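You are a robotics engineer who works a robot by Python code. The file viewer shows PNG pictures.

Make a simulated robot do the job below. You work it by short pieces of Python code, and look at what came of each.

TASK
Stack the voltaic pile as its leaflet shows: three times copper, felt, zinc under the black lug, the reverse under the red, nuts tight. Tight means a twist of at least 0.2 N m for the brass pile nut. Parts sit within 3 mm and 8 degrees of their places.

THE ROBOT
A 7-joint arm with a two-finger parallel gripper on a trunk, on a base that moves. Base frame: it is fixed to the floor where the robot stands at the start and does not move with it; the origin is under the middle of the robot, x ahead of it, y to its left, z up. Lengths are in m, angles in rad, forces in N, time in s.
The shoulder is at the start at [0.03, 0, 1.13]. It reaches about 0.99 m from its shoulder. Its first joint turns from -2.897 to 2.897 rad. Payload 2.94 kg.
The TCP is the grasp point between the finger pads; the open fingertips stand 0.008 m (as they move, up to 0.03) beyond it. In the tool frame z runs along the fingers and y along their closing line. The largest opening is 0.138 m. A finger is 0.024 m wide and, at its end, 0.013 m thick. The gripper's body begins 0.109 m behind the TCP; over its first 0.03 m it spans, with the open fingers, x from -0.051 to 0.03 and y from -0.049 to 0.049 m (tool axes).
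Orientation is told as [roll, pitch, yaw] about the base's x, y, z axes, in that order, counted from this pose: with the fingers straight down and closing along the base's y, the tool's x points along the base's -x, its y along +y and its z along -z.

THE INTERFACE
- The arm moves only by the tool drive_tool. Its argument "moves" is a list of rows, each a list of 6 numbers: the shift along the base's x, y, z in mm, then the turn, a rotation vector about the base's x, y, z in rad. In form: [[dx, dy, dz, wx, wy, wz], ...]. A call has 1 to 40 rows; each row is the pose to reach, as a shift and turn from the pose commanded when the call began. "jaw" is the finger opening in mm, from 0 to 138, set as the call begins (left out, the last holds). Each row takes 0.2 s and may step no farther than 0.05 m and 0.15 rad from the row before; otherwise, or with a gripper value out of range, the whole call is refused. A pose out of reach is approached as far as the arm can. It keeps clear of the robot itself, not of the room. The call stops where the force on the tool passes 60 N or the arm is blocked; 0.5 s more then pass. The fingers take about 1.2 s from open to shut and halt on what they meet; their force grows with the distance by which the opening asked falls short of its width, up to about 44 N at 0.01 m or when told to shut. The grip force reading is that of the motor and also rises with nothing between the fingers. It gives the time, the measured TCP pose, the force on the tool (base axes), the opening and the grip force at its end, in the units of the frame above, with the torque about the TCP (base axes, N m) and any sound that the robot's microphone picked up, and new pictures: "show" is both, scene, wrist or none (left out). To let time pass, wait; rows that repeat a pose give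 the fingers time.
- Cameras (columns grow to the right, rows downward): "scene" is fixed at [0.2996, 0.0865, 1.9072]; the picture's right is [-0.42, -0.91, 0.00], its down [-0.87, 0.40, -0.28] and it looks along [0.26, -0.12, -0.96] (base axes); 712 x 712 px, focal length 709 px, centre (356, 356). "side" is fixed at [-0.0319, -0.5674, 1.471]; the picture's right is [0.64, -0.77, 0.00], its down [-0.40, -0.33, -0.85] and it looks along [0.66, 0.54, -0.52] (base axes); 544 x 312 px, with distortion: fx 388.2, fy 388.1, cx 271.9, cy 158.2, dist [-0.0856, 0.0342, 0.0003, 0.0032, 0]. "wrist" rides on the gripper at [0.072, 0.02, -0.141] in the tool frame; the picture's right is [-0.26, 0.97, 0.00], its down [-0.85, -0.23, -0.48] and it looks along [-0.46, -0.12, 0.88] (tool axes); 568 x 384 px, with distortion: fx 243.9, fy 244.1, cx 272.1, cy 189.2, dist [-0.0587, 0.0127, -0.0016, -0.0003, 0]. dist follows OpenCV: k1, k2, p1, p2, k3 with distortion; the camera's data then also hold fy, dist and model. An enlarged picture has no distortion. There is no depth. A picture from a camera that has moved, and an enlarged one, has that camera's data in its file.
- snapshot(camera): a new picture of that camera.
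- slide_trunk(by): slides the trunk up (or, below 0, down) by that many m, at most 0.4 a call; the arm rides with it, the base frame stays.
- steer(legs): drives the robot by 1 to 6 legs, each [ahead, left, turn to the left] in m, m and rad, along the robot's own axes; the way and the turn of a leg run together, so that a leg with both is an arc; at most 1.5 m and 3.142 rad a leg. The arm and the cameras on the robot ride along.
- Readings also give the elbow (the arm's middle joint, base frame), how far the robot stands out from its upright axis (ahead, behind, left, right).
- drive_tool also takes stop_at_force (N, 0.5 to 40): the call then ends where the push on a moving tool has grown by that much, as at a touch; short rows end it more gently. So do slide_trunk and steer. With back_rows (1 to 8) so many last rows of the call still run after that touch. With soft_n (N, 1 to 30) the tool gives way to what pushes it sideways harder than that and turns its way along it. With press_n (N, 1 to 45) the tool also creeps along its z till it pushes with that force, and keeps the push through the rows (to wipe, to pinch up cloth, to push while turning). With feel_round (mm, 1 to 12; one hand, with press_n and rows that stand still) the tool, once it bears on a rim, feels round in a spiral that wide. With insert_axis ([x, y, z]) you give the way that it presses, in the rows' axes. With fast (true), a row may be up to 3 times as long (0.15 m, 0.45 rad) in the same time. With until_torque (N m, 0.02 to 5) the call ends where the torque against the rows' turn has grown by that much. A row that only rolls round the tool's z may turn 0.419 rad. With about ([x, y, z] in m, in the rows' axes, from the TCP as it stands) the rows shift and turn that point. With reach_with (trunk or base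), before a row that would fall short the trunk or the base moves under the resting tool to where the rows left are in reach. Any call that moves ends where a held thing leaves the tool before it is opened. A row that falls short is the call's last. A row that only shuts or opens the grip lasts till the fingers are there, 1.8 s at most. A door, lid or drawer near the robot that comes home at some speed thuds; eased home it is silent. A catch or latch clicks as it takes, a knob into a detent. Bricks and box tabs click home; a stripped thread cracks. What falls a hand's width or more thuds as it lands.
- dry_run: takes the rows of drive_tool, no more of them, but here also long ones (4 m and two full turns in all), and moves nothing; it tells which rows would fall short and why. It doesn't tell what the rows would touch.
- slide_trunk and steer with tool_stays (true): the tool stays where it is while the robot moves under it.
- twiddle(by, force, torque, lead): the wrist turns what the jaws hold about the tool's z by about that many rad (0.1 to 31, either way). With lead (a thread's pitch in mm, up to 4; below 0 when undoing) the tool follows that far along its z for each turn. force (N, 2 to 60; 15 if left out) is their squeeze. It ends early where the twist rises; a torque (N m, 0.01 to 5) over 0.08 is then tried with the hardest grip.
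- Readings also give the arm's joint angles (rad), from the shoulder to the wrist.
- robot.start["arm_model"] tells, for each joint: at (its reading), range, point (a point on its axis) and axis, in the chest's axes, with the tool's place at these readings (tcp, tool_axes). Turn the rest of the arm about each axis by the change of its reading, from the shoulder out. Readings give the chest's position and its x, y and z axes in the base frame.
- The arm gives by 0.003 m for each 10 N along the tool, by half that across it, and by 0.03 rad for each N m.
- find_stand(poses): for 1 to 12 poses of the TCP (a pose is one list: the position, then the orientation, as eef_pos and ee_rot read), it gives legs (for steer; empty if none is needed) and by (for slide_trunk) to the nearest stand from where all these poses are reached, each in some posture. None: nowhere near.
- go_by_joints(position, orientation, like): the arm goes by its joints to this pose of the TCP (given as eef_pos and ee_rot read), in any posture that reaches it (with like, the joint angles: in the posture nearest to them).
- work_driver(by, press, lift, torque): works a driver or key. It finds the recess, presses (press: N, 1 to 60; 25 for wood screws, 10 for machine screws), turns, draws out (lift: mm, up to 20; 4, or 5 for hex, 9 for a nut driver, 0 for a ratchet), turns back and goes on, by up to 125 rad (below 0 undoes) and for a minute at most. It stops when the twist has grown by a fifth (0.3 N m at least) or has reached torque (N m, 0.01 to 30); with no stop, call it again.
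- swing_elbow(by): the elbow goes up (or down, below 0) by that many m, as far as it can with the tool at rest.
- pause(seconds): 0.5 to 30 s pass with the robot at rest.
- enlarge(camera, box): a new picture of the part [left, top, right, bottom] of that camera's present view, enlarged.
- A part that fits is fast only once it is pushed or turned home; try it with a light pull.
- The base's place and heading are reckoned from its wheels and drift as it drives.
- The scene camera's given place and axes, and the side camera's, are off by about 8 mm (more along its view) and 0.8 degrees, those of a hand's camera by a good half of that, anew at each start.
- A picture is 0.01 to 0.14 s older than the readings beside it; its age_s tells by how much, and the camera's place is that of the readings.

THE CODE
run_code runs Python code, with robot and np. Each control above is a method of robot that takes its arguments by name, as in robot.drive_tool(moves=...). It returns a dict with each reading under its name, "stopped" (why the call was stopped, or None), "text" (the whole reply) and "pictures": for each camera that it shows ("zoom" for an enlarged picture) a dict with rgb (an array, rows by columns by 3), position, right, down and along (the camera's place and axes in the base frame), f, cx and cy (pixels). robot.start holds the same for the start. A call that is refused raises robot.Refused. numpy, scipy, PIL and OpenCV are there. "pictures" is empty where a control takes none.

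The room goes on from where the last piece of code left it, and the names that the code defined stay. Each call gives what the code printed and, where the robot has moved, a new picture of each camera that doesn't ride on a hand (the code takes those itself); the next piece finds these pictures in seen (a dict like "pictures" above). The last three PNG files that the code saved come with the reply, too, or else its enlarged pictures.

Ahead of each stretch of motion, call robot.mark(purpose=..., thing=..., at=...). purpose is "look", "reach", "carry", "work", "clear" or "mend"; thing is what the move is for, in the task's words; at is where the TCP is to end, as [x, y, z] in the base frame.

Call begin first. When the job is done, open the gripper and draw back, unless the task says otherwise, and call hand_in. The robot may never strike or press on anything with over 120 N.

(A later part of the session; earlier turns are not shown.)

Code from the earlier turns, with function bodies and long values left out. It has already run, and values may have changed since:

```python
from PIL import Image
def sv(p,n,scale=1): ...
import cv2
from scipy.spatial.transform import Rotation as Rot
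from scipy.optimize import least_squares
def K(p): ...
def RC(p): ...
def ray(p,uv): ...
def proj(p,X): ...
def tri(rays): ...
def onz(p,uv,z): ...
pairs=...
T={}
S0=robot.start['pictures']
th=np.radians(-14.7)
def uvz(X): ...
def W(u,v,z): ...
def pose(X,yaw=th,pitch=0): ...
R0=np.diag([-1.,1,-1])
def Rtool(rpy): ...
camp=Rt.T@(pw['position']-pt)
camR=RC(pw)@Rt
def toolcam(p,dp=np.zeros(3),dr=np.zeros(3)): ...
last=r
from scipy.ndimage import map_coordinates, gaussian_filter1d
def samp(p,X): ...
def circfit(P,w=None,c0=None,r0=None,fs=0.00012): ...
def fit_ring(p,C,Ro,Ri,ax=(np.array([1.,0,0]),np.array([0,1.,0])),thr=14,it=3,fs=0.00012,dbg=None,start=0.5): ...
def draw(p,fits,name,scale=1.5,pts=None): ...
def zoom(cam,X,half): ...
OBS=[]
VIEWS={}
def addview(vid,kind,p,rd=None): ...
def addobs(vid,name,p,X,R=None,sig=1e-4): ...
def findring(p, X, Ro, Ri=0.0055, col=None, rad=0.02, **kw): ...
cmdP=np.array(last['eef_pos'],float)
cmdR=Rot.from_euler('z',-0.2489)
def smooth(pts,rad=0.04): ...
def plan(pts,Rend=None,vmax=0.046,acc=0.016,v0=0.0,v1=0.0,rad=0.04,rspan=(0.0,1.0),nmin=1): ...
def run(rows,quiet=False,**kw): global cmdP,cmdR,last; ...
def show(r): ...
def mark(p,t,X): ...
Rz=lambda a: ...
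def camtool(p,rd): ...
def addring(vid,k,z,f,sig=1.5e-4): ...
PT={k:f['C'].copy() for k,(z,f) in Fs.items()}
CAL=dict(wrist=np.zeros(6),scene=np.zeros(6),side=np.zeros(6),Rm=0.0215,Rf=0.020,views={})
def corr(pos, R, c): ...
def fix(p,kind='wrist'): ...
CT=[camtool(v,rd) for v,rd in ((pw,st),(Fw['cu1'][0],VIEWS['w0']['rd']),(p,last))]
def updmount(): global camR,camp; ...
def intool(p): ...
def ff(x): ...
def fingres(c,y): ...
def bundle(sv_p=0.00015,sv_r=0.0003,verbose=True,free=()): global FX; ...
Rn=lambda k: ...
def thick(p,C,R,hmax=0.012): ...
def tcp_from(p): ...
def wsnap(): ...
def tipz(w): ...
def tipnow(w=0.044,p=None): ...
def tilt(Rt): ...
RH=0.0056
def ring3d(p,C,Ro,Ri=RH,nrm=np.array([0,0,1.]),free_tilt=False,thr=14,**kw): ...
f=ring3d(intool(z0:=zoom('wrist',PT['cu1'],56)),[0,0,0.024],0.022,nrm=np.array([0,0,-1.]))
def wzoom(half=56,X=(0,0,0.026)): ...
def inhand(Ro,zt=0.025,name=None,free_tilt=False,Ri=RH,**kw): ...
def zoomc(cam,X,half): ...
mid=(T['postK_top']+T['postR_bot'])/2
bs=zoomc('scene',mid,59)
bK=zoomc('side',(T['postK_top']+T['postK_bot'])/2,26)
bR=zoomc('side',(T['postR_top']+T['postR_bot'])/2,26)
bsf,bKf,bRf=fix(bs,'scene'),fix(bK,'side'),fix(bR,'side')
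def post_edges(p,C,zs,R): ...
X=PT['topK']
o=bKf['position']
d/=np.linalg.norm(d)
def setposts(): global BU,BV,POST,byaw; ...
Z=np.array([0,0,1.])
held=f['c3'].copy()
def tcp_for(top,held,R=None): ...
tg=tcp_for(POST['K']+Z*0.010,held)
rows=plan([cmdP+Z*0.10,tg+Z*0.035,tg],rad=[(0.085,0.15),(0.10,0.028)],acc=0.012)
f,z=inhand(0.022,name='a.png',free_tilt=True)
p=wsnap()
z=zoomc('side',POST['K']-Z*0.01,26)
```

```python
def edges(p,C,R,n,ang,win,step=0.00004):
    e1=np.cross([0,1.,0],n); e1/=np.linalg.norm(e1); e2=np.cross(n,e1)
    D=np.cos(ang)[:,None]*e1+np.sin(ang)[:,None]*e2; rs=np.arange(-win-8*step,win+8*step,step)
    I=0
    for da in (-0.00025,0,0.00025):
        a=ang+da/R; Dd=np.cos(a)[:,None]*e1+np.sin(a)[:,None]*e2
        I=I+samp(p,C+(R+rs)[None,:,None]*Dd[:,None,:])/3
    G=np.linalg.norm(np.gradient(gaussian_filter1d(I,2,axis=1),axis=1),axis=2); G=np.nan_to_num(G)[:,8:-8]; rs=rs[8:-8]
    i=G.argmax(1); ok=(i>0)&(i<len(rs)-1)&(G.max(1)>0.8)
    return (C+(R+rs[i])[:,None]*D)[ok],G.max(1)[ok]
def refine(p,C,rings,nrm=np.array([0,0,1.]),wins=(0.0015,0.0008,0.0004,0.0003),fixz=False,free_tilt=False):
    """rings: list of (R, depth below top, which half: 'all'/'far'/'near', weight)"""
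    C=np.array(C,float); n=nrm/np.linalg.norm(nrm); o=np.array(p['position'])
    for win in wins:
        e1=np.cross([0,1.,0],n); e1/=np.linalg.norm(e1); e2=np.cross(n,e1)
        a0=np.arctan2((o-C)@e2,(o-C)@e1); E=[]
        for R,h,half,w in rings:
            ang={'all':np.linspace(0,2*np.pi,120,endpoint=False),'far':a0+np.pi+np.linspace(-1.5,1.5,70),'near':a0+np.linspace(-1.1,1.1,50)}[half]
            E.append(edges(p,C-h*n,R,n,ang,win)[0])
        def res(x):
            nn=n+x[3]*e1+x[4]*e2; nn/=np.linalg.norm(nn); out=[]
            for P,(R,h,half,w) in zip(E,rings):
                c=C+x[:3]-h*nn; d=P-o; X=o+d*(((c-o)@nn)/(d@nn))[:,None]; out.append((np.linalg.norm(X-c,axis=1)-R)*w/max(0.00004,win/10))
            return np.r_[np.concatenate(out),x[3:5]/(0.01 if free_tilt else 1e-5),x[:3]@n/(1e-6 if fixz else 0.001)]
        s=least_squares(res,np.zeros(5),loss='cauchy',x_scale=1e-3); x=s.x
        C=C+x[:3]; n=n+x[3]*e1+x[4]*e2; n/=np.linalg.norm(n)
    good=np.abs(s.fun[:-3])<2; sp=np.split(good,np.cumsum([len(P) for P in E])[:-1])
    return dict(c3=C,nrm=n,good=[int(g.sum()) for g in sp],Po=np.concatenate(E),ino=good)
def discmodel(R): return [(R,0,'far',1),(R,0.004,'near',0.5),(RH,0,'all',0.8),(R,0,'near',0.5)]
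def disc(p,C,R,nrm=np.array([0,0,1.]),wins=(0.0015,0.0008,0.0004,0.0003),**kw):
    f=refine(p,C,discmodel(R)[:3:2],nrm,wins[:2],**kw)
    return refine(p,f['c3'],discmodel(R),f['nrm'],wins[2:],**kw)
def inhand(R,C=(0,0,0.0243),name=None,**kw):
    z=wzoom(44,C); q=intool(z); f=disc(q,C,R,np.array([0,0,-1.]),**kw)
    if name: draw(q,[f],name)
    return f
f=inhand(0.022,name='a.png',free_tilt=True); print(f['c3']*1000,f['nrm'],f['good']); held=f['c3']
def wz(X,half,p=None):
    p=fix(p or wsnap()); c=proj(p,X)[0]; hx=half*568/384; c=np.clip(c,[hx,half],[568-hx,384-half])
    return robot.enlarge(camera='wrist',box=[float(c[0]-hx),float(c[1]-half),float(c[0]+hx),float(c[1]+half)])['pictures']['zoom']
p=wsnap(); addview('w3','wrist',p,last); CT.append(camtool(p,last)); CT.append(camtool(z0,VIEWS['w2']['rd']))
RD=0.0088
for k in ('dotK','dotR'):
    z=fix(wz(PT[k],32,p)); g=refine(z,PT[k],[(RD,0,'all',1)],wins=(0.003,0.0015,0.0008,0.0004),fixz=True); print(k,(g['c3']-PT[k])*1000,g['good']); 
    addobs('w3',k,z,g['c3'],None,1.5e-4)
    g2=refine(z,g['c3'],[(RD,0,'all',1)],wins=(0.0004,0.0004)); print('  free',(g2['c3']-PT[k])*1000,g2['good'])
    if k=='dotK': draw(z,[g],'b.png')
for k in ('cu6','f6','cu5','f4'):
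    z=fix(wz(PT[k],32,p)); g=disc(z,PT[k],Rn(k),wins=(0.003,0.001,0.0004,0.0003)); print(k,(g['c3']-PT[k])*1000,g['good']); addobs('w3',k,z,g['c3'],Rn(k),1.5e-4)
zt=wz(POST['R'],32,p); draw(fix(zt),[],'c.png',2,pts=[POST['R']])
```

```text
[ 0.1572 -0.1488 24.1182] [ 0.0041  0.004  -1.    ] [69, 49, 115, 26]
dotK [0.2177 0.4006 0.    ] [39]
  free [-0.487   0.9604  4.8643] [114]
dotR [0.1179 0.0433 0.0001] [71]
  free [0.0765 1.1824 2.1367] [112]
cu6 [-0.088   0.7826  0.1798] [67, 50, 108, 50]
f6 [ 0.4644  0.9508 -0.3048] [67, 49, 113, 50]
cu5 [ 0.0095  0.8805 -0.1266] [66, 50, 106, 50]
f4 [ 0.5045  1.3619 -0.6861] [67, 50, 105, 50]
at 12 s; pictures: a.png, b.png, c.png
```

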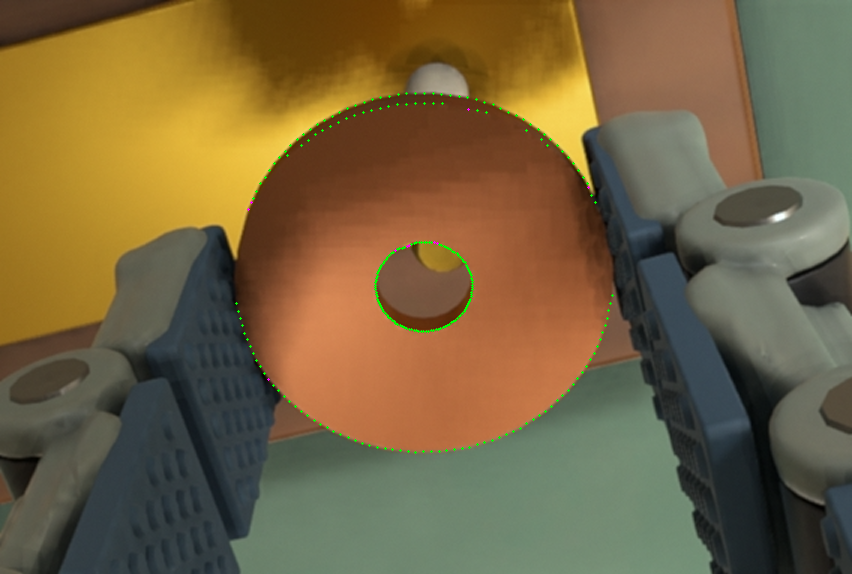

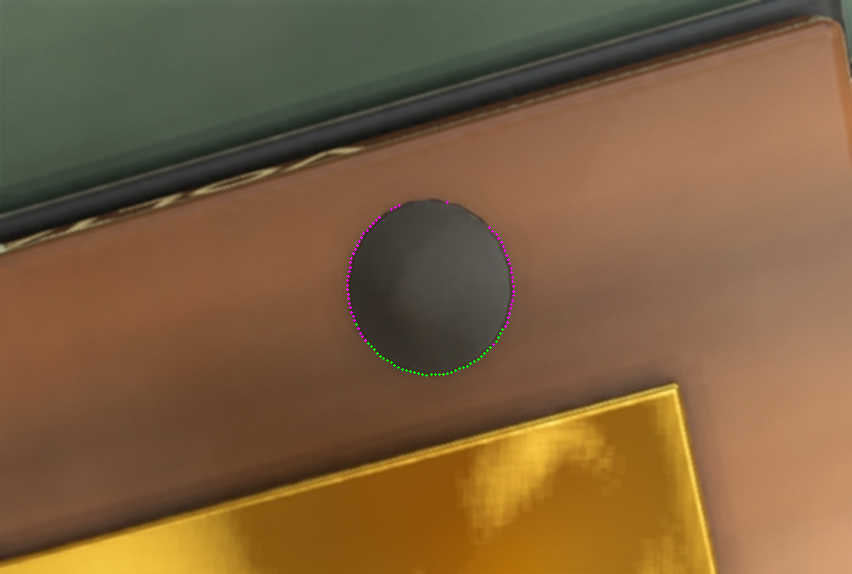

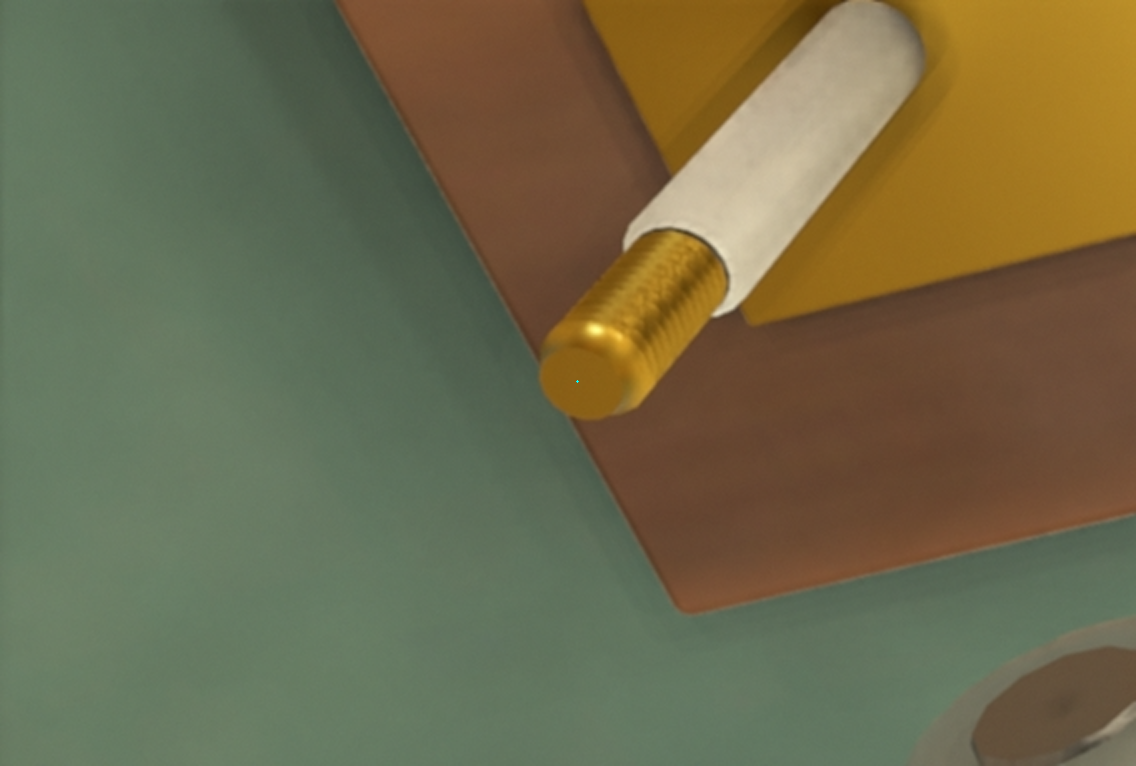

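```python
OBS=[o for o in OBS if not (o['v']=='w3' and o['name'].startswith('dot'))]
RD=0.009
def seedot(k,p,C=None):
    z=fix(wz(PT[k],32,p)); g=refine(z,PT[k] if C is None else C,[(RD,0,'all',1)],wins=(0.003,0.0015,0.0008),fixz=True)
    g=refine(z,g['c3'],[(RD,0,'all',1)],wins=(0.0006,0.0004,0.0004)); return z,g
for k in ('dotK','dotR'):
    z,g=seedot(k,p); print(k,(g['c3']-PT[k])*1000,g['good']); addobs('w3',k,z,g['c3'],None,1.5e-4)
addobs('w3','topR',zt,onz(zt,(584/2,383/2),0.939),None,3e-4)
bundle(0.0004,0.001)
setposts()
for k in ('dotK','dotR','topK','topR','cu1','cu6','zn6'): print(k,uvz(PT[k]))
print([uvz(POST[k]-PT['top'+k])*1000 for k in 'KR'])
def truetool(p,dv):
    pos,R=corr(np.array(p['position'],float),RC(p),CAL['wrist']+dv); cp,cR=corr(camp,camR,CAL['wrist'])
    Rt=R.T@cR; return pos-Rt@cp,Rt
pt_,Rt_=truetool(p,CAL['views']['w3']); f=inhand(0.022); held=f['c3']; print(held*1000)
print('disc-post uvz mm',uvz(pt_+Rt_@held-POST['K'])*1000,'tcp-cmd',(pt_-cmdP)*1000,tilt(Rt_))
z=fix(zoomc('side',POST['K'],26),'side'); g=refine(z,pt_+Rt_@held,[(0.022,0,'far',1),(0.022,0.004,'near',1),(RH,0,'all',1)],wins=(0.002,0.001,0.0006),fixz=True); print('side says',uvz(g['c3']-POST['K'])*1000,g['good']); draw(z,[g],'a.png',2)
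```

```text
dotK [ 0.0945  0.4472 -0.6443] [109]
dotR [ 0.0483 -1.5816 -3.3167] [110]
scene 22 [0.2991 0.3087 0.3498] [0. 0. 0. 0. 0. 0.]
side 14 [0.317 0.236 0.   ] [0. 0. 0. 0. 0. 0.]
w0 9 [0.4925 0.584  0.5021] [ 0.1054 -0.1981  0.2157  0.2926  0.1163  0.531 ]
w1 13 [0.2292 0.1895 0.4888] [-0.0732  0.212  -0.3817  0.1362  0.5305  0.372 ]
w3 7 [0.2378 0.2744 0.4083] [-0.0154 -0.0108  0.0912 -0.4044 -0.5584 -1.3291]
wrist [-1.1188  3.4659 -3.0878  0.1103 -3.8873  2.9751]
scene [ -0.4146   2.0274  -8.9306 -10.9756  -8.0853  -4.486 ]
side [ 7.0529  8.1392 -1.5155 -0.8426  4.2842 -2.8165]
Rm 21.969784482084943
Rf 20.463857992583886
fing [ 11.8645  -0.123   20.7127  12.9585  13.6236 -35.5912]
dotK [ 0.4803 -0.0403  0.8744]
dotR [ 0.4794 -0.1444  0.8745]
topK [ 0.5205 -0.0408  0.9399]
topR [ 0.5195 -0.1445  0.9398]
cu1 [0.6496 0.5075 0.8675]
cu6 [0.6498 0.1279 0.8676]
zn6 [0.7794 0.1273 0.8675]
[array([-0.0239,  0.1399, -0.0394]), array([ 0.0067, -0.2353,  0.1167])]
[ 0.2545 -0.1284 23.8648]
disc-post uvz mm [ 0.3705 -2.4991  9.1615] tcp-cmd [-0.2327 -1.628  -0.0048] [-0.0011  0.0018 -0.0006]
side says [ 0.4048 -2.5685  9.1615] [28, 5, 82]
at 12 s; pictures: a.png
```

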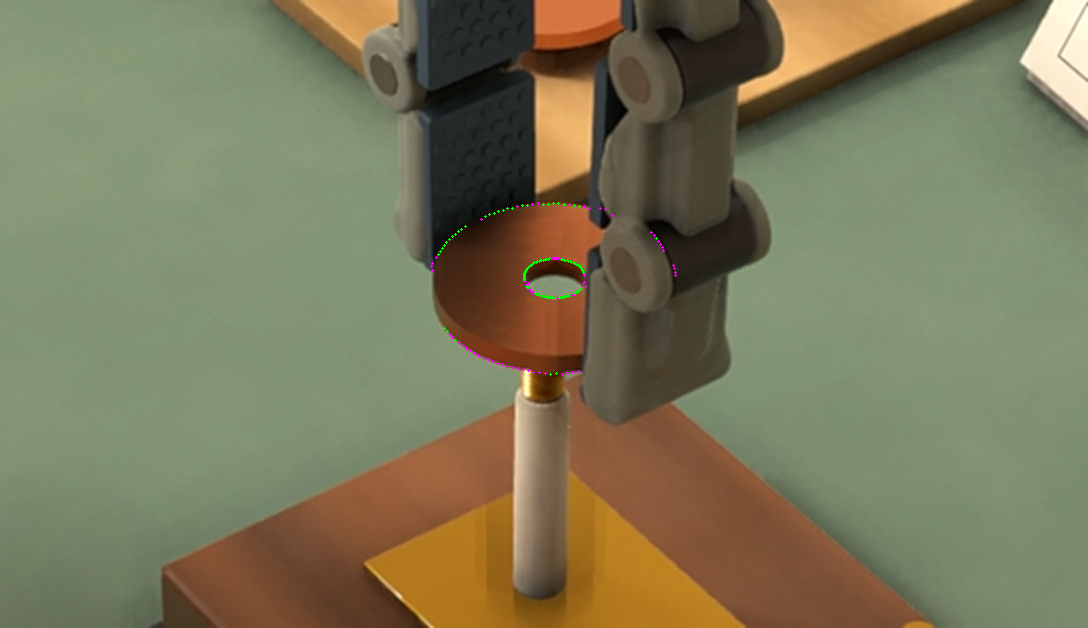

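```python
def locate(names=('dotK','dotR'),p=None,verbose=False,guess=None):
    """true tool pose from known things in the wrist picture"""
    p=p or wsnap(); ob=[]
    for k in names:
        try:
            if k.startswith('dot'):
                z,g=seedot(k,p); ok=g['good'][0]>70; R=None
            else:
                z=fix(wz(PT[k],40,p)); g=disc(z,PT[k],Rn(k),wins=(0.003,0.001,0.0004,0.0003)); ok=g['good'][0]>40 and g['good'][2]>70; R=Rn(k)
        except Exception as e: ok=False; g={'good':str(e)}
        if verbose or not ok: print('  ',k,g['good'],ok)
        if ok:
            c=RC(z)@(g['c3']-z['position']); ob.append((k,c[:2]/c[2],None if R is None else R/c[2]))
    def res(dv):
        pos,R=corr(np.array(p['position'],float),RC(p),CAL['wrist']+dv); out=[]
        for k,m,a in ob:
            c=R@(PT[k]-pos); out+=list((c[:2]/c[2]-m)/2e-4)
            if a: out.append(((CAL['Rf'] if k[0]=='f' else CAL['Rm'])/c[2]-a)/2e-4)
        return np.r_[out,dv[:3]/0.0005,dv[3:]/0.001]
    s=least_squares(res,np.zeros(6),x_scale=1e-3,loss='soft_l1')
    if verbose: print('   dv',s.x*1000,'res',np.round(s.fun[:-6],1))
    return truetool(p,s.x)
d=POST['K']-(pt_+Rt_@held); d[2]=0
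ZS=0.9222  # sleeve top
dz=(ZS+0.002+0.004)-(pt_+Rt_@held)[2]
tg=cmdP+d+Z*dz
rows=[[*map(float,d*1000),-1.5,0,0,0],[*map(float,d*1000),-4.,0,0,0]]+[[*map(float,d*1000),float(zz),0,0,0] for zz in np.linspace(-4,dz*1000,5)[1:]]
mark('carry','copper disc',tg)
r=run(rows,stop_at_force=4)
pt_,Rt_=locate(verbose=True); f=inhand(0.022,name='a.png'); print(f['c3']*1000,f['good'])
print('disc-post uvz mm',uvz(pt_+Rt_@f['c3']-POST['K'])*1000,'tcp-cmd',(pt_-cmdP)*1000,tilt(Rt_))
```

```text
Traceback (most recent call last):
  File "code27", line 30, in <module>
    r=run(rows,stop_at_force=4)
  File "code14", line 35, in run
    r=robot.drive_tool(moves=rows,**kw); last=r
Refused: a row must be a list of 6 entries
at 12 s; pictures: none, as the robot has not moved
```

```python
dx,dy=map(float,d[:2]*1000)
rows=[[dx,dy,-1.5,0,0,0],[dx,dy,-4.,0,0,0]]+[[dx,dy,float(zz),0,0,0] for zz in np.linspace(-4,dz*1000,5)[1:]]
print(np.round(rows,1))
mark('carry','copper disc',tg)
r=run(rows,stop_at_force=4)
pt_,Rt_=locate(verbose=True); f=inhand(0.022,name='a.png'); print(f['c3']*1000,f['good'])
print('disc-post uvz mm',uvz(pt_+Rt_@f['c3']-POST['K'])*1000,'tcp-cmd',(pt_-cmdP)*1000,tilt(Rt_))
```

```text
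[[  0.3   2.5  -1.5   0.    0.    0. ]
 [  0.3   2.5  -4.    0.    0.    0. ]
 [  0.3   2.5  -8.2   0.    0.    0. ]
 [  0.3   2.5 -12.4   0.    0.    0. ]
 [  0.3   2.5 -16.6   0.    0.    0. ]
 [  0.3   2.5 -20.8   0.    0.    0. ]]
t=13.6 uvz=[ 0.5211 -0.0401  0.9516] err_mm=[ 0.3 -1.3 -0.5] rerr=[-0.001  0.003 -0.   ] F=[0.1, 0.6, 0.7] T=[0.01, 0.01, -0.01] w=0.0437 g=14.9 chest=1.1302 stop=None {"joints allow a turn about the tool's z of": [4.538, -2.967]}
   dotK [116] True
   dotR [111] True
   dv [-0.239  -0.4482 -1.4883 -0.462   0.881  -1.0714] res [ 0.2  0.2 -0.2 -0.3]
[ 0.283  -0.1258 23.8316] [65, 49, 70, 39]
disc-post uvz mm [  0.203    0.5461 -11.3898] tcp-cmd [ 0.1219 -1.152   0.1981] [-0.0014  0.0015 -0.001 ]
at 14 s; pictures: scene, side, a.png
```

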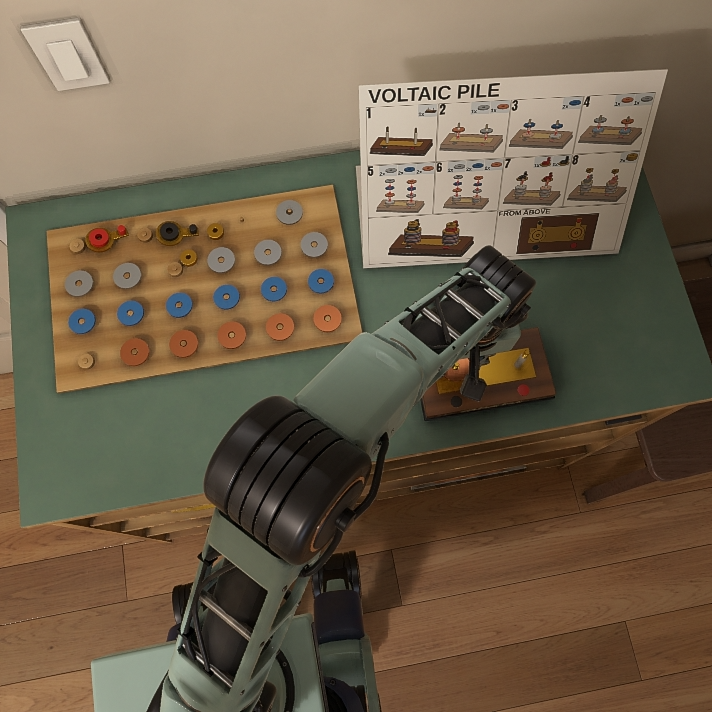

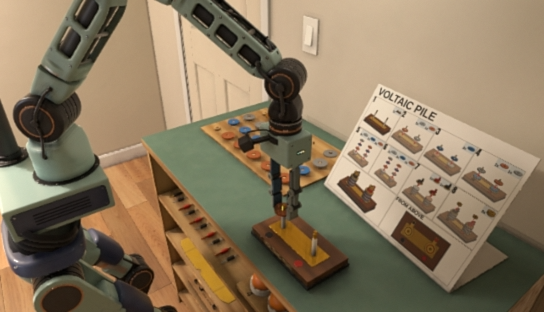

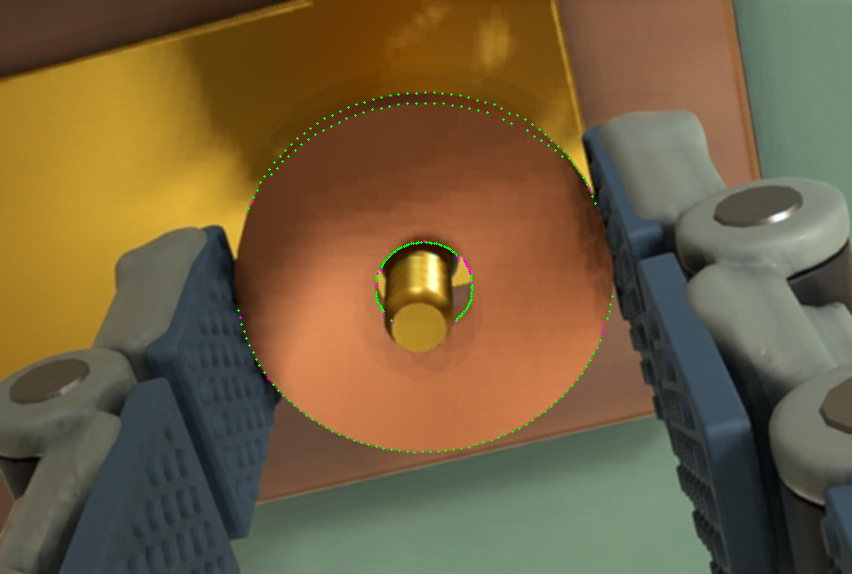

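```python
held=f['c3']; ZP=PT['dotK'][2]+0.0013
now=pt_+Rt_@held; d=POST['K']-now; dx,dy=map(float,d[:2]*1000*0.8)
dz=(ZP-0.0005+0.0297-held[2]-now[2])*1000
zs=[-1.5,-4.5]+list(np.linspace(-4.5,dz+3,9)[1:])+[dz+1,dz]
rows=[[dx,dy,float(zz),0,0,0] for zz in zs]; print(np.round(zs,1))
mark('carry','copper disc',cmdP+np.array(rows[-1][:3])/1000)
r=run(rows,stop_at_force=4)
pt_,Rt_=locate(verbose=True); f=inhand(0.022,name='a.png',free_tilt=True); print(f['c3']*1000,f['nrm'],f['good'])
print('disc-post uvz mm',uvz(pt_+Rt_@f['c3']-POST['K'])*1000,'tcp-cmd',(pt_-cmdP)*1000,tilt(Rt_),'tip-plate',(pt_[2]-0.0297-ZP)*1000)
z=zoomc('side',POST['K']-Z*0.045,26); sv(z,'b.png',2)
```

```text
[ -1.5  -4.5  -9.5 -14.5 -19.4 -24.4 -29.4 -34.4 -39.4 -44.3 -46.3 -47.3]
t=16.6 uvz=[ 0.5207 -0.0399  0.9083] err_mm=[0. 0. 0.] rerr=[-0.002  0.001 -0.   ] F=[0.2, -0.7, 0.5] T=[-0.04, 0.0, 0.01] w=0.0437 g=14.9 chest=1.1304 stop=stopped in row 12: the force on the tool changed by as much as was asked; the commanded pose now lies on the row's line, as far along as the tool got {"joints allow a turn about the tool's z of": [4.538, -2.967], 'stopped in row 12': "the force on the tool changed by as much as was asked; the commanded pose now lies on the row's line, as far along as the tool got"}
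   dotK [110] True
   dotR [116] True
   dv [-0.5968 -0.973  -0.1617 -0.4237  0.7513 -2.191 ] res [ 0.   0.3 -0.1 -0.4]
[-1.0784 -0.4628 25.1443] [-0.0525 -0.0123 -0.9985] [51, 47, 26, 2]
disc-post uvz mm [  1.4276   0.0318 -57.0644] tcp-cmd [ 0.0709 -0.2531 -0.3948] [-0.0023  0.0012 -0.0011] tip-plate 2.4793211463244313
at 17 s; pictures: scene, side, a.png, b.png
```

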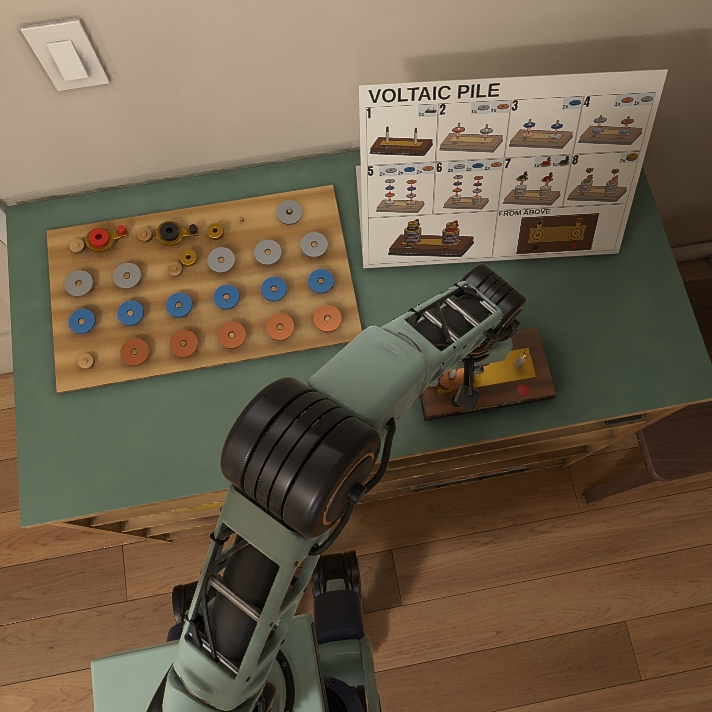

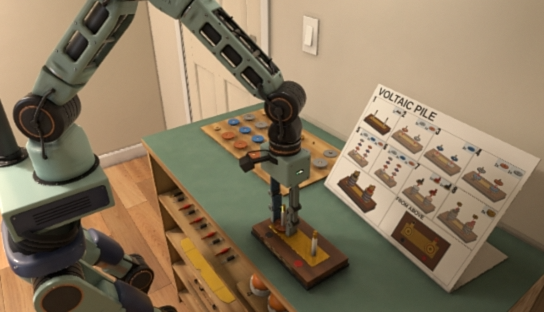

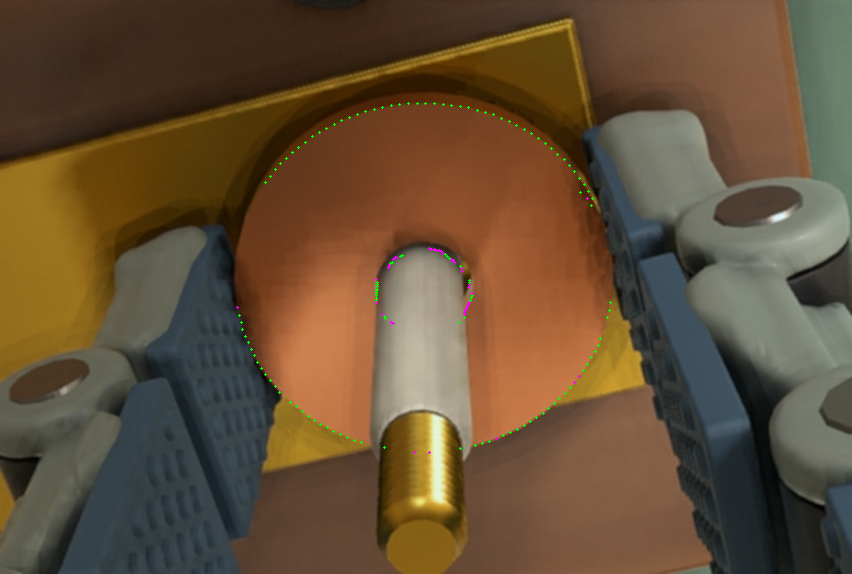

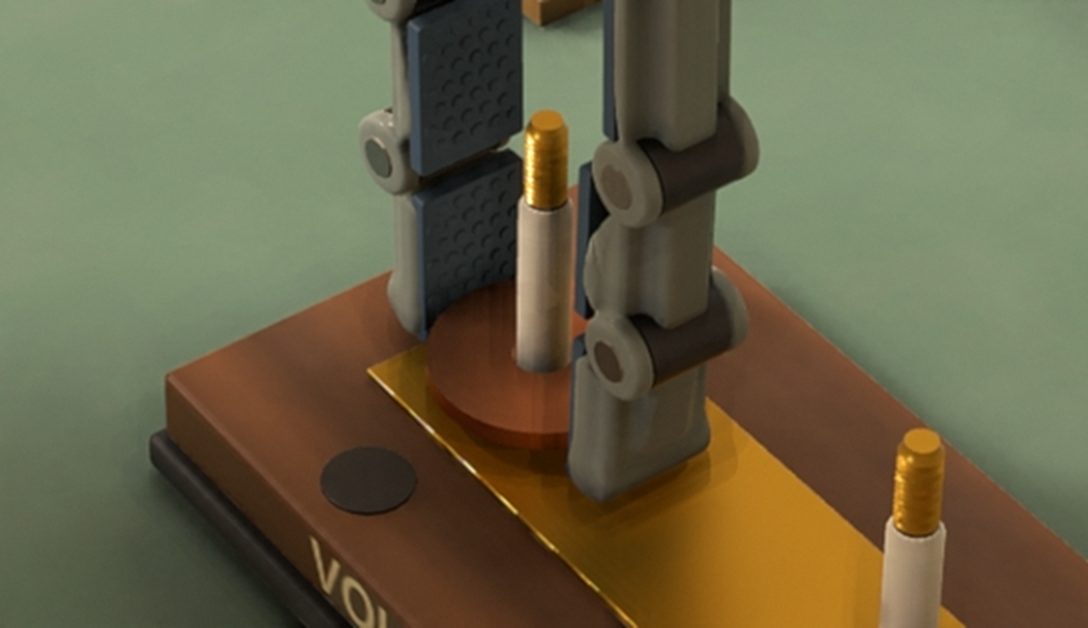

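```python
z=fix(zoomc('side',POST['K']-Z*0.055,18),'side')
pts=[pt_+Rt_@np.array([x,y,0.0297]) for x in np.linspace(-.012,.012,13) for y in (-0.022,-0.035,0.022)]+[pt_+Rt_@np.array([0.012,y,0.0297]) for y in np.linspace(-.035,-.022,8)]
im=cv2.resize(z['rgb'],None,fx=2,fy=2,interpolation=cv2.INTER_CUBIC)
for uv in proj(z,np.array(pts))*2: cv2.circle(im,(int(uv[0]),int(uv[1])),2,(0,255,255),-1)
an=np.linspace(0,2*np.pi,60); c=pt_+Rt_@held
for h in (0,0.004):
    for uv in proj(z,c-Z*h+0.022*np.c_[np.cos(an),np.sin(an),0*an])*2: cv2.circle(im,(int(uv[0]),int(uv[1])),1,(0,255,0),-1)
Image.fromarray(im).save('a.png'); print(last['text'])
```

```text
t: 16.6
eef_pos: [0.4935, -0.1707, 0.9083]
ee_rot: [-0.002, 0.001, -0.257]
wrist_force: [0.2, -0.7, 0.5]
torque: [-0.04, 0.0, 0.01]
width: 0.0437
grip_force: 14.9
joint angles: [0.606, 0.651, -0.25, 1.703, 0.204, 0.812, -0.939]
elbow: [0.3871, 0.0863, 1.3952]
joints allow a turn about the tool's z of: [4.538, -2.967]
trunk travel left (down, up): [-0.35, 0.103]
robot x, y, heading: [0.2045, 0.2831, -0.25]
stands out: [0.445, 0.283, 0.283, 0.421]
chest position: [0.2039, 0.2834, 1.1304]
chest axes: [[0.9692, -0.2464, 0.0], [0.2464, 0.9692, 0.0], [0.0, 0.0, 1.0]]
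stopped in row 12: the force on the tool changed by as much as was asked; the commanded pose now lies on the row's line, as far along as the tool got
at 17 s; pictures: a.png
```

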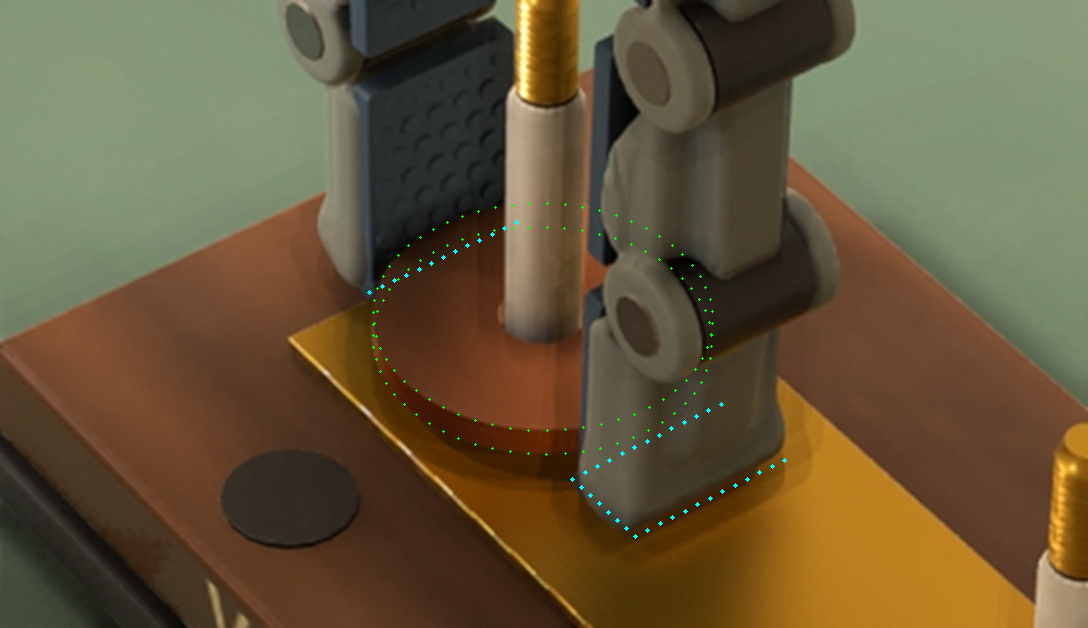

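```python
LF=[]
for n,(a,b) in dict(leafBL=((363,268),(324,186)),leafBR=((620,253),(448,293)),leafTR=((667,69),(543,155)),leafTL=((359,85),(380,84))).items():
    X,e=tri([ray(fix(S0['scene'],'scene'),a),ray(fix(S0['side'],'side'),b)]);print(n,uvz(X),np.round(e[0],4)); LF.append(X)
print('back edge',uvz(onz(fix(S0['scene'],'scene'),(200,176),0.85)))
aa,bb=np.meshgrid(np.linspace(0,1,60),np.linspace(0,1,50)); aa=aa.ravel()[:,None]; bb=bb.ravel()[:,None]
LEAF=(1-bb)*((1-aa)*LF[0]+aa*LF[1])+bb*((1-aa)*LF[3]+aa*LF[2])
def clearance(rows,w=0.058,P=None):
    P=LEAF if P is None else P; best=(9,None)
    boxes=[([-.015,-w/2-.024,-.11],[.015,w/2+.024,.03]),([-.06,-.05,-.19],[.045,.05,-.109]),([.045,-.01,-.175],[.10,.05,-.115]),([-.07,-.07,-.35],[.07,.07,-.19])]
    for i,r in enumerate(rows):
        pt=cmdP+np.array(r[:3])/1000; Rt=(Rot.from_rotvec(r[3:])*cmdR).as_matrix()@R0; Q=(P-pt)@Rt
        for j,(lo,hi) in enumerate(boxes):
            dd=np.linalg.norm(np.maximum(0,np.maximum(np.array(lo)-Q,Q-np.array(hi))),axis=1).min()
            if dd<best[0]: best=(round(dd,4),(i,j))
    return best
cmdP=pt_-np.array([0.0001,-0.00115,0.0002])   # keep the offset seen before the stop
Rlow=Rz(th-np.radians(8))*Rot.from_euler('y',-np.radians(3.5))
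tg=tcp_for(PT['znlow']+Z*0.014,np.array([0,0,0.0297]),Rlow)
up=cmdP*[1,1,0]+Z*0.995
rows=plan([up,W(0.68,0.165,0.985),tg+Z*0.035,tg],Rlow,rad=[(0.035,0.06),0.07,(0.06,0.03)],acc=0.012,rspan=(0.2,0.85))
print(np.round(rows,2),clearance(rows),robot.dry_run(moves=rows)['text'])
```

```text
leafBL [0.7327 0.0553 0.8454] 0.0011
leafBR [ 0.6785 -0.3633  0.855 ] 0.0017
leafTR [ 0.8297 -0.3785  1.1191] 0.0033
leafTL [0.882  0.0364 1.1112] 0.0007
back edge [0.9493 0.2968 0.85  ]
[[  0.     0.     6.73  -0.    -0.    -0.  ]
 [  0.     0.    25.34  -0.    -0.    -0.  ]
 [  0.15   0.11  55.84  -0.    -0.    -0.  ]
 [ 22.62  17.21  82.78  -0.    -0.    -0.  ]
 [ 58.95  44.85  84.44  -0.    -0.    -0.01]
 [ 95.39  72.58  82.67  -0.    -0.01  -0.03]
 [131.82 100.3   80.9   -0.01  -0.02  -0.05]
 [169.09 126.78  78.66  -0.01  -0.03  -0.07]
 [211.66 141.85  72.65  -0.01  -0.04  -0.1 ]
 [256.08 140.69  62.53  -0.02  -0.05  -0.12]
 [298.49 128.42  50.33  -0.02  -0.06  -0.13]
 [336.66 116.67  37.05  -0.02  -0.06  -0.14]
 [360.05 109.47  19.29  -0.02  -0.06  -0.14]
 [366.38 107.52   2.22  -0.02  -0.06  -0.14]
 [366.45 107.5   -4.51  -0.02  -0.06  -0.14]] (np.float64(0.0456), (14, 3)) every row is in reach
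at 17 s; pictures: scene, side
```

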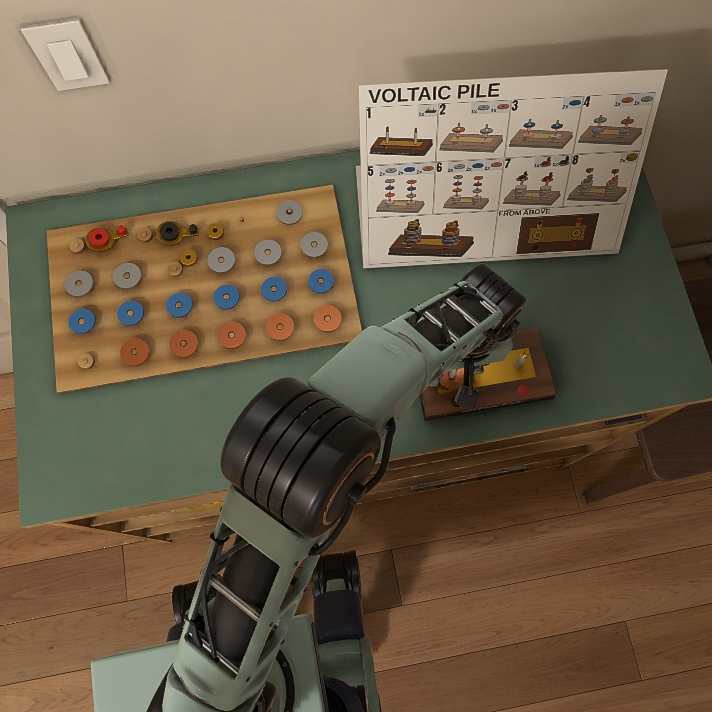

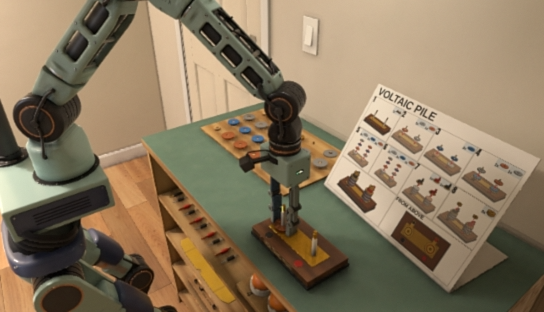

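```python
mark('clear','copper disc',cmdP)
r=run([[0,0,0,0,0,0]],jaw=56)
z=wzoom(60); sv(z,'a.png',1.5)
mark('reach','zinc disc',tg)
r=run(rows)
f=inhand(0.022,C=(0.001,0,0.0437),name='b.png',wins=(0.004,0.0015,0.0005,0.0003),free_tilt=True); print(f['c3']*1000,f['nrm'],f['good'])
pt_,Rt_=tcp_from(wsnap()); print(tilt(Rt_), (pt_+Rt_@f['c3']-PT['znlow'])*1000)
z=zoomc('side',POST['K']-Z*0.045,26); sv(z,'c.png',2)
```

```text
t=17.2 uvz=[ 0.5207 -0.0399  0.9083] err_mm=[ 0.  -0.9  0.6] rerr=[-0.002  0.001 -0.   ] F=[-0.2, -0.2, -0.1] T=[-0.01, 0.01, -0.03] w=0.0561 g=0.0 chest=1.1305 stop=None {'mean force': [-0.32, -0.48, 0.19], "joints allow a turn about the tool's z of": [4.538, -2.967]}
t=20.6 uvz=[0.8477 0.1577 0.9027] err_mm=[ 0.1 -0.3 -0.5] rerr=[0.    0.001 0.002] F=[-0.3, -0.3, 0.6] T=[0.02, 0.01, -0.02] w=0.0561 g=0.0 chest=1.1305 stop=None {"joints allow a turn about the tool's z of": [3.316, -2.967]}
[ 1.8805  1.2409 43.5763] [-0.0601 -0.0003 -0.9982] [70, 43, 120, 50]
[-0.0021 -0.0005  0.0037] [ 1.0576  0.433  -0.8814]
at 21 s; pictures: scene, side, a.png, b.png, c.png
```

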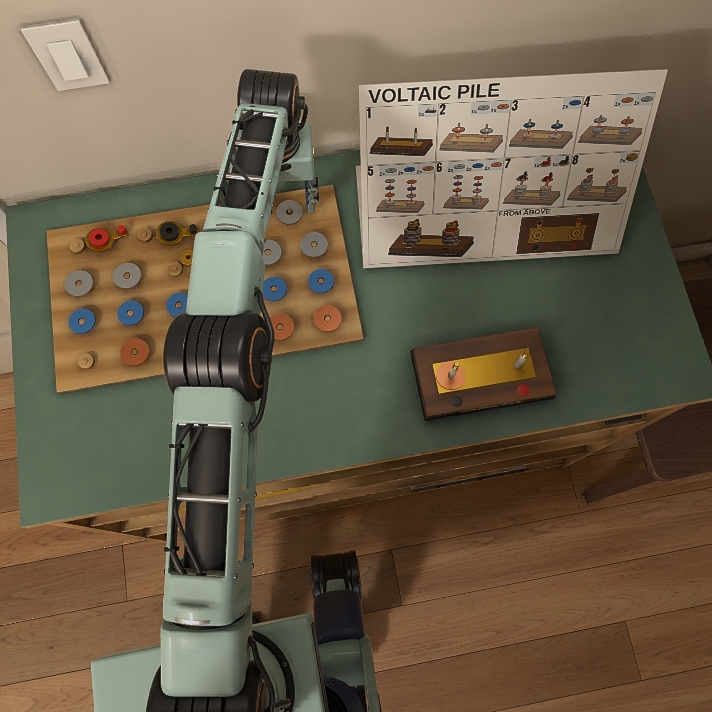

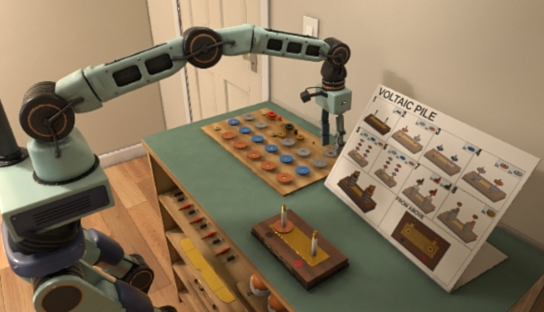

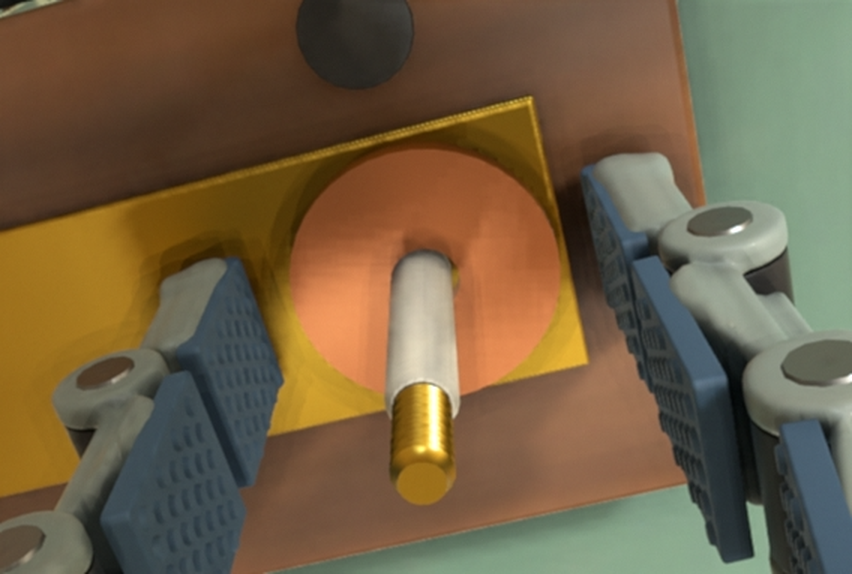

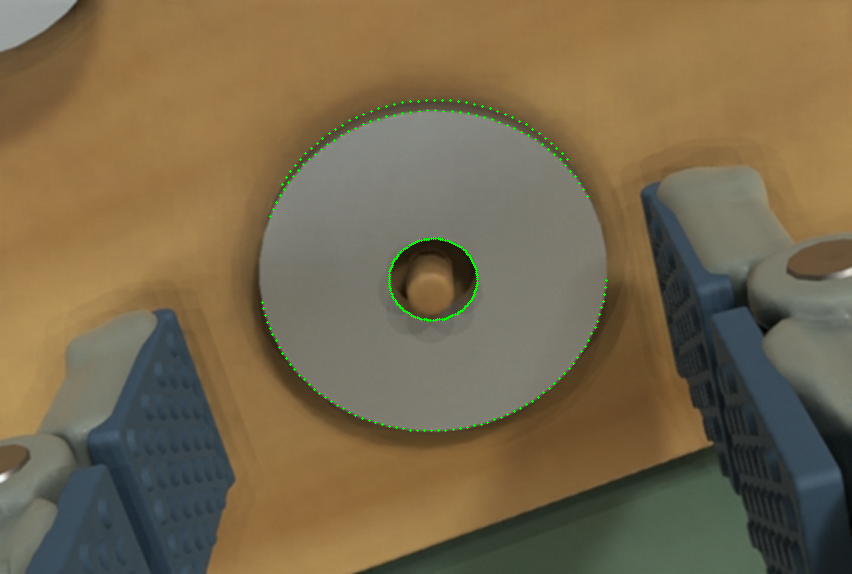

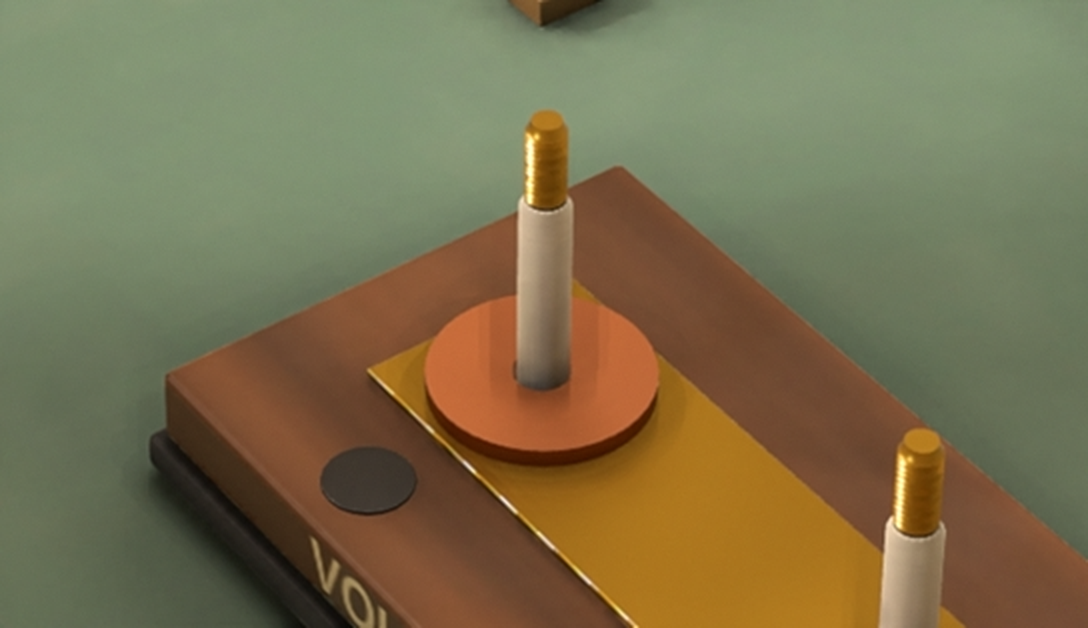

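```python
d=Rt_@(f['c3']-np.array([0,0,0.0270]))*1000
fr_=[0.2,0.45,0.7,0.88,0.97,1.0]
rows=[[float(d[0]*min(1,a*2)),float(d[1]*min(1,a*2)),float(d[2]*a),0,0,0] for a in fr_]
mark('reach','zinc disc',cmdP+d/1000)
r=run(rows,stop_at_force=4)
nl=Rt_.T@Z
f=inhand(0.022,C=(0.0,0,0.027),name='b.png',free_tilt=True); print(f['c3']*1000,f['nrm'],f['good'])
z=zoomc('side',PT['znlow'],20); sv(z,'c.png',2)
```

```text
t=22.1 uvz=[0.8469 0.1587 0.8884] err_mm=[-0.1 -0.5  1.9] rerr=[ 0.001 -0.001  0.002] F=[1.5, -0.8, 3.1] T=[0.0, 0.01, -0.05] w=0.0561 g=0.0 chest=1.1306 stop=None {"joints allow a turn about the tool's z of": [3.316, -2.967]}
[ 0.2437 -0.0797 28.4358] [-0.0634  0.0003 -0.998 ] [70, 37, 120, 50]
at 22 s; pictures: scene, side, b.png, c.png
```

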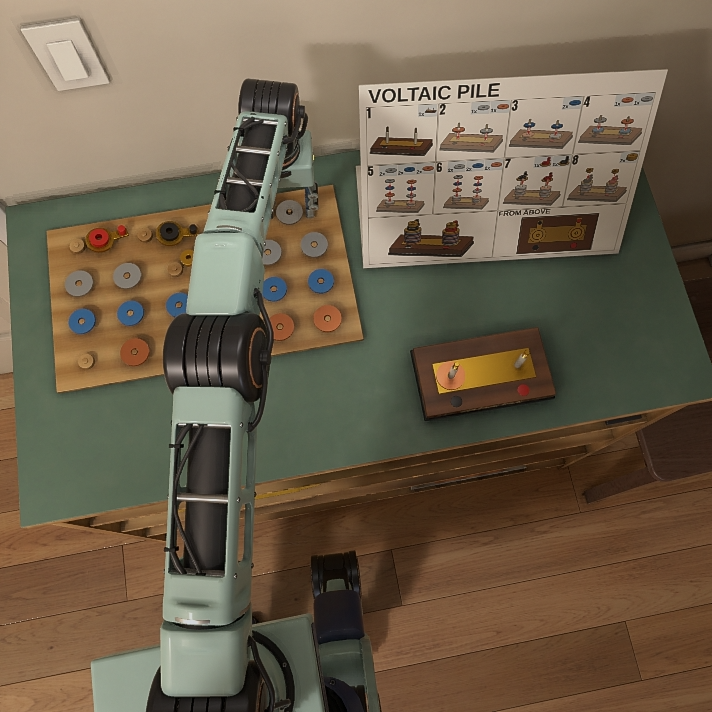

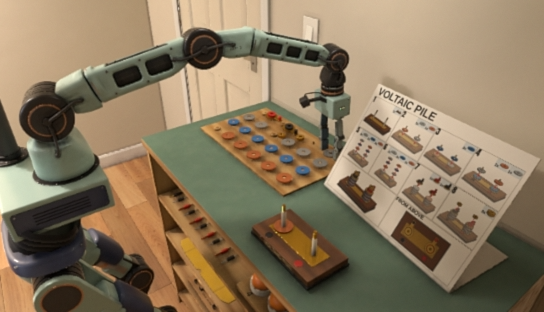

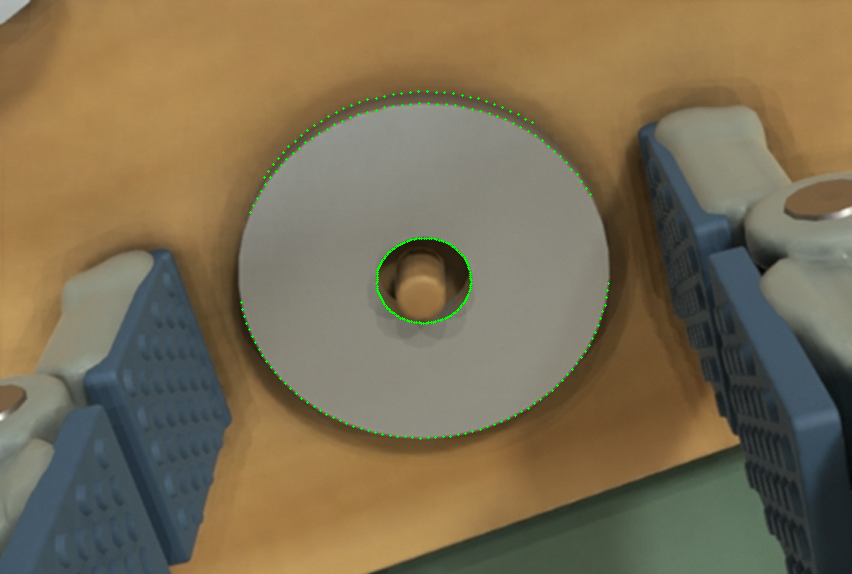

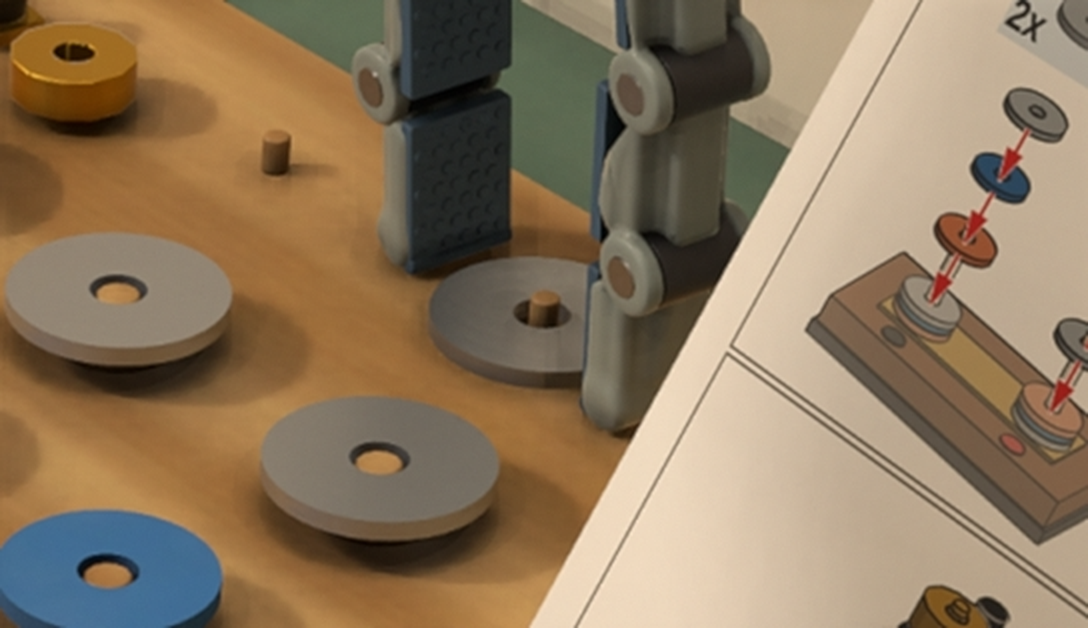

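```python
p=wsnap(); _,Rt_=tcp_from(p); pt_=PT['znlow']-Rt_@f['c3']
z=fix(zoomc('side',pt_+Rt_@np.array([0,0.028,0.027]),9),'side')
im=cv2.resize(z['rgb'],None,fx=2,fy=2,interpolation=cv2.INTER_CUBIC)
for zz,col in ((0.0289,(0,255,255)),(0.0317,(255,0,0))):
    for uv in proj(z,np.array([pt_+Rt_@np.array([x,0.028,zz]) for x in np.linspace(-.012,.012,9)]))*2: cv2.circle(im,(int(uv[0]),int(uv[1])),2,col,-1)
Image.fromarray(im).save('a.png')
z=wzoom(22,(0,-0.03,0.028)); q=intool(z)
im=cv2.resize(z['rgb'],None,fx=2,fy=2,interpolation=cv2.INTER_CUBIC)
for zz,col in ((0.0289,(0,255,255)),(0.0317,(255,0,0))):
    for uv in proj(q,np.array([[x,-0.028,zz] for x in np.linspace(-.012,.012,9)]))*2: cv2.circle(im,(int(uv[0]),int(uv[1])),2,col,-1)
Image.fromarray(im).save('b.png')
print(last['text'])
```

```text
t: 22.1
eef_pos: [0.8595, -0.0614, 0.8884]
ee_rot: [0.001, -0.062, -0.394]
wrist_force: [1.5, -0.8, 3.1]
torque: [0.0, 0.01, -0.05]
width: 0.0561
grip_force: 0.0
joint angles: [0.19, 1.22, -0.183, 0.637, 0.19, 1.23, -0.161]
elbow: [0.5443, 0.125, 1.2227]
joints allow a turn about the tool's z of: [3.316, -2.967]
trunk travel left (down, up): [-0.35, 0.103]
robot x, y, heading: [0.2045, 0.2831, -0.25]
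stands out: [0.766, 0.283, 0.283, 0.283]
chest position: [0.2037, 0.2835, 1.1306]
chest axes: [[0.9692, -0.2464, 0.0002], [0.2464, 0.9692, -0.0001], [-0.0002, 0.0001, 1.0]]
at 22 s; pictures: a.png, b.png
```

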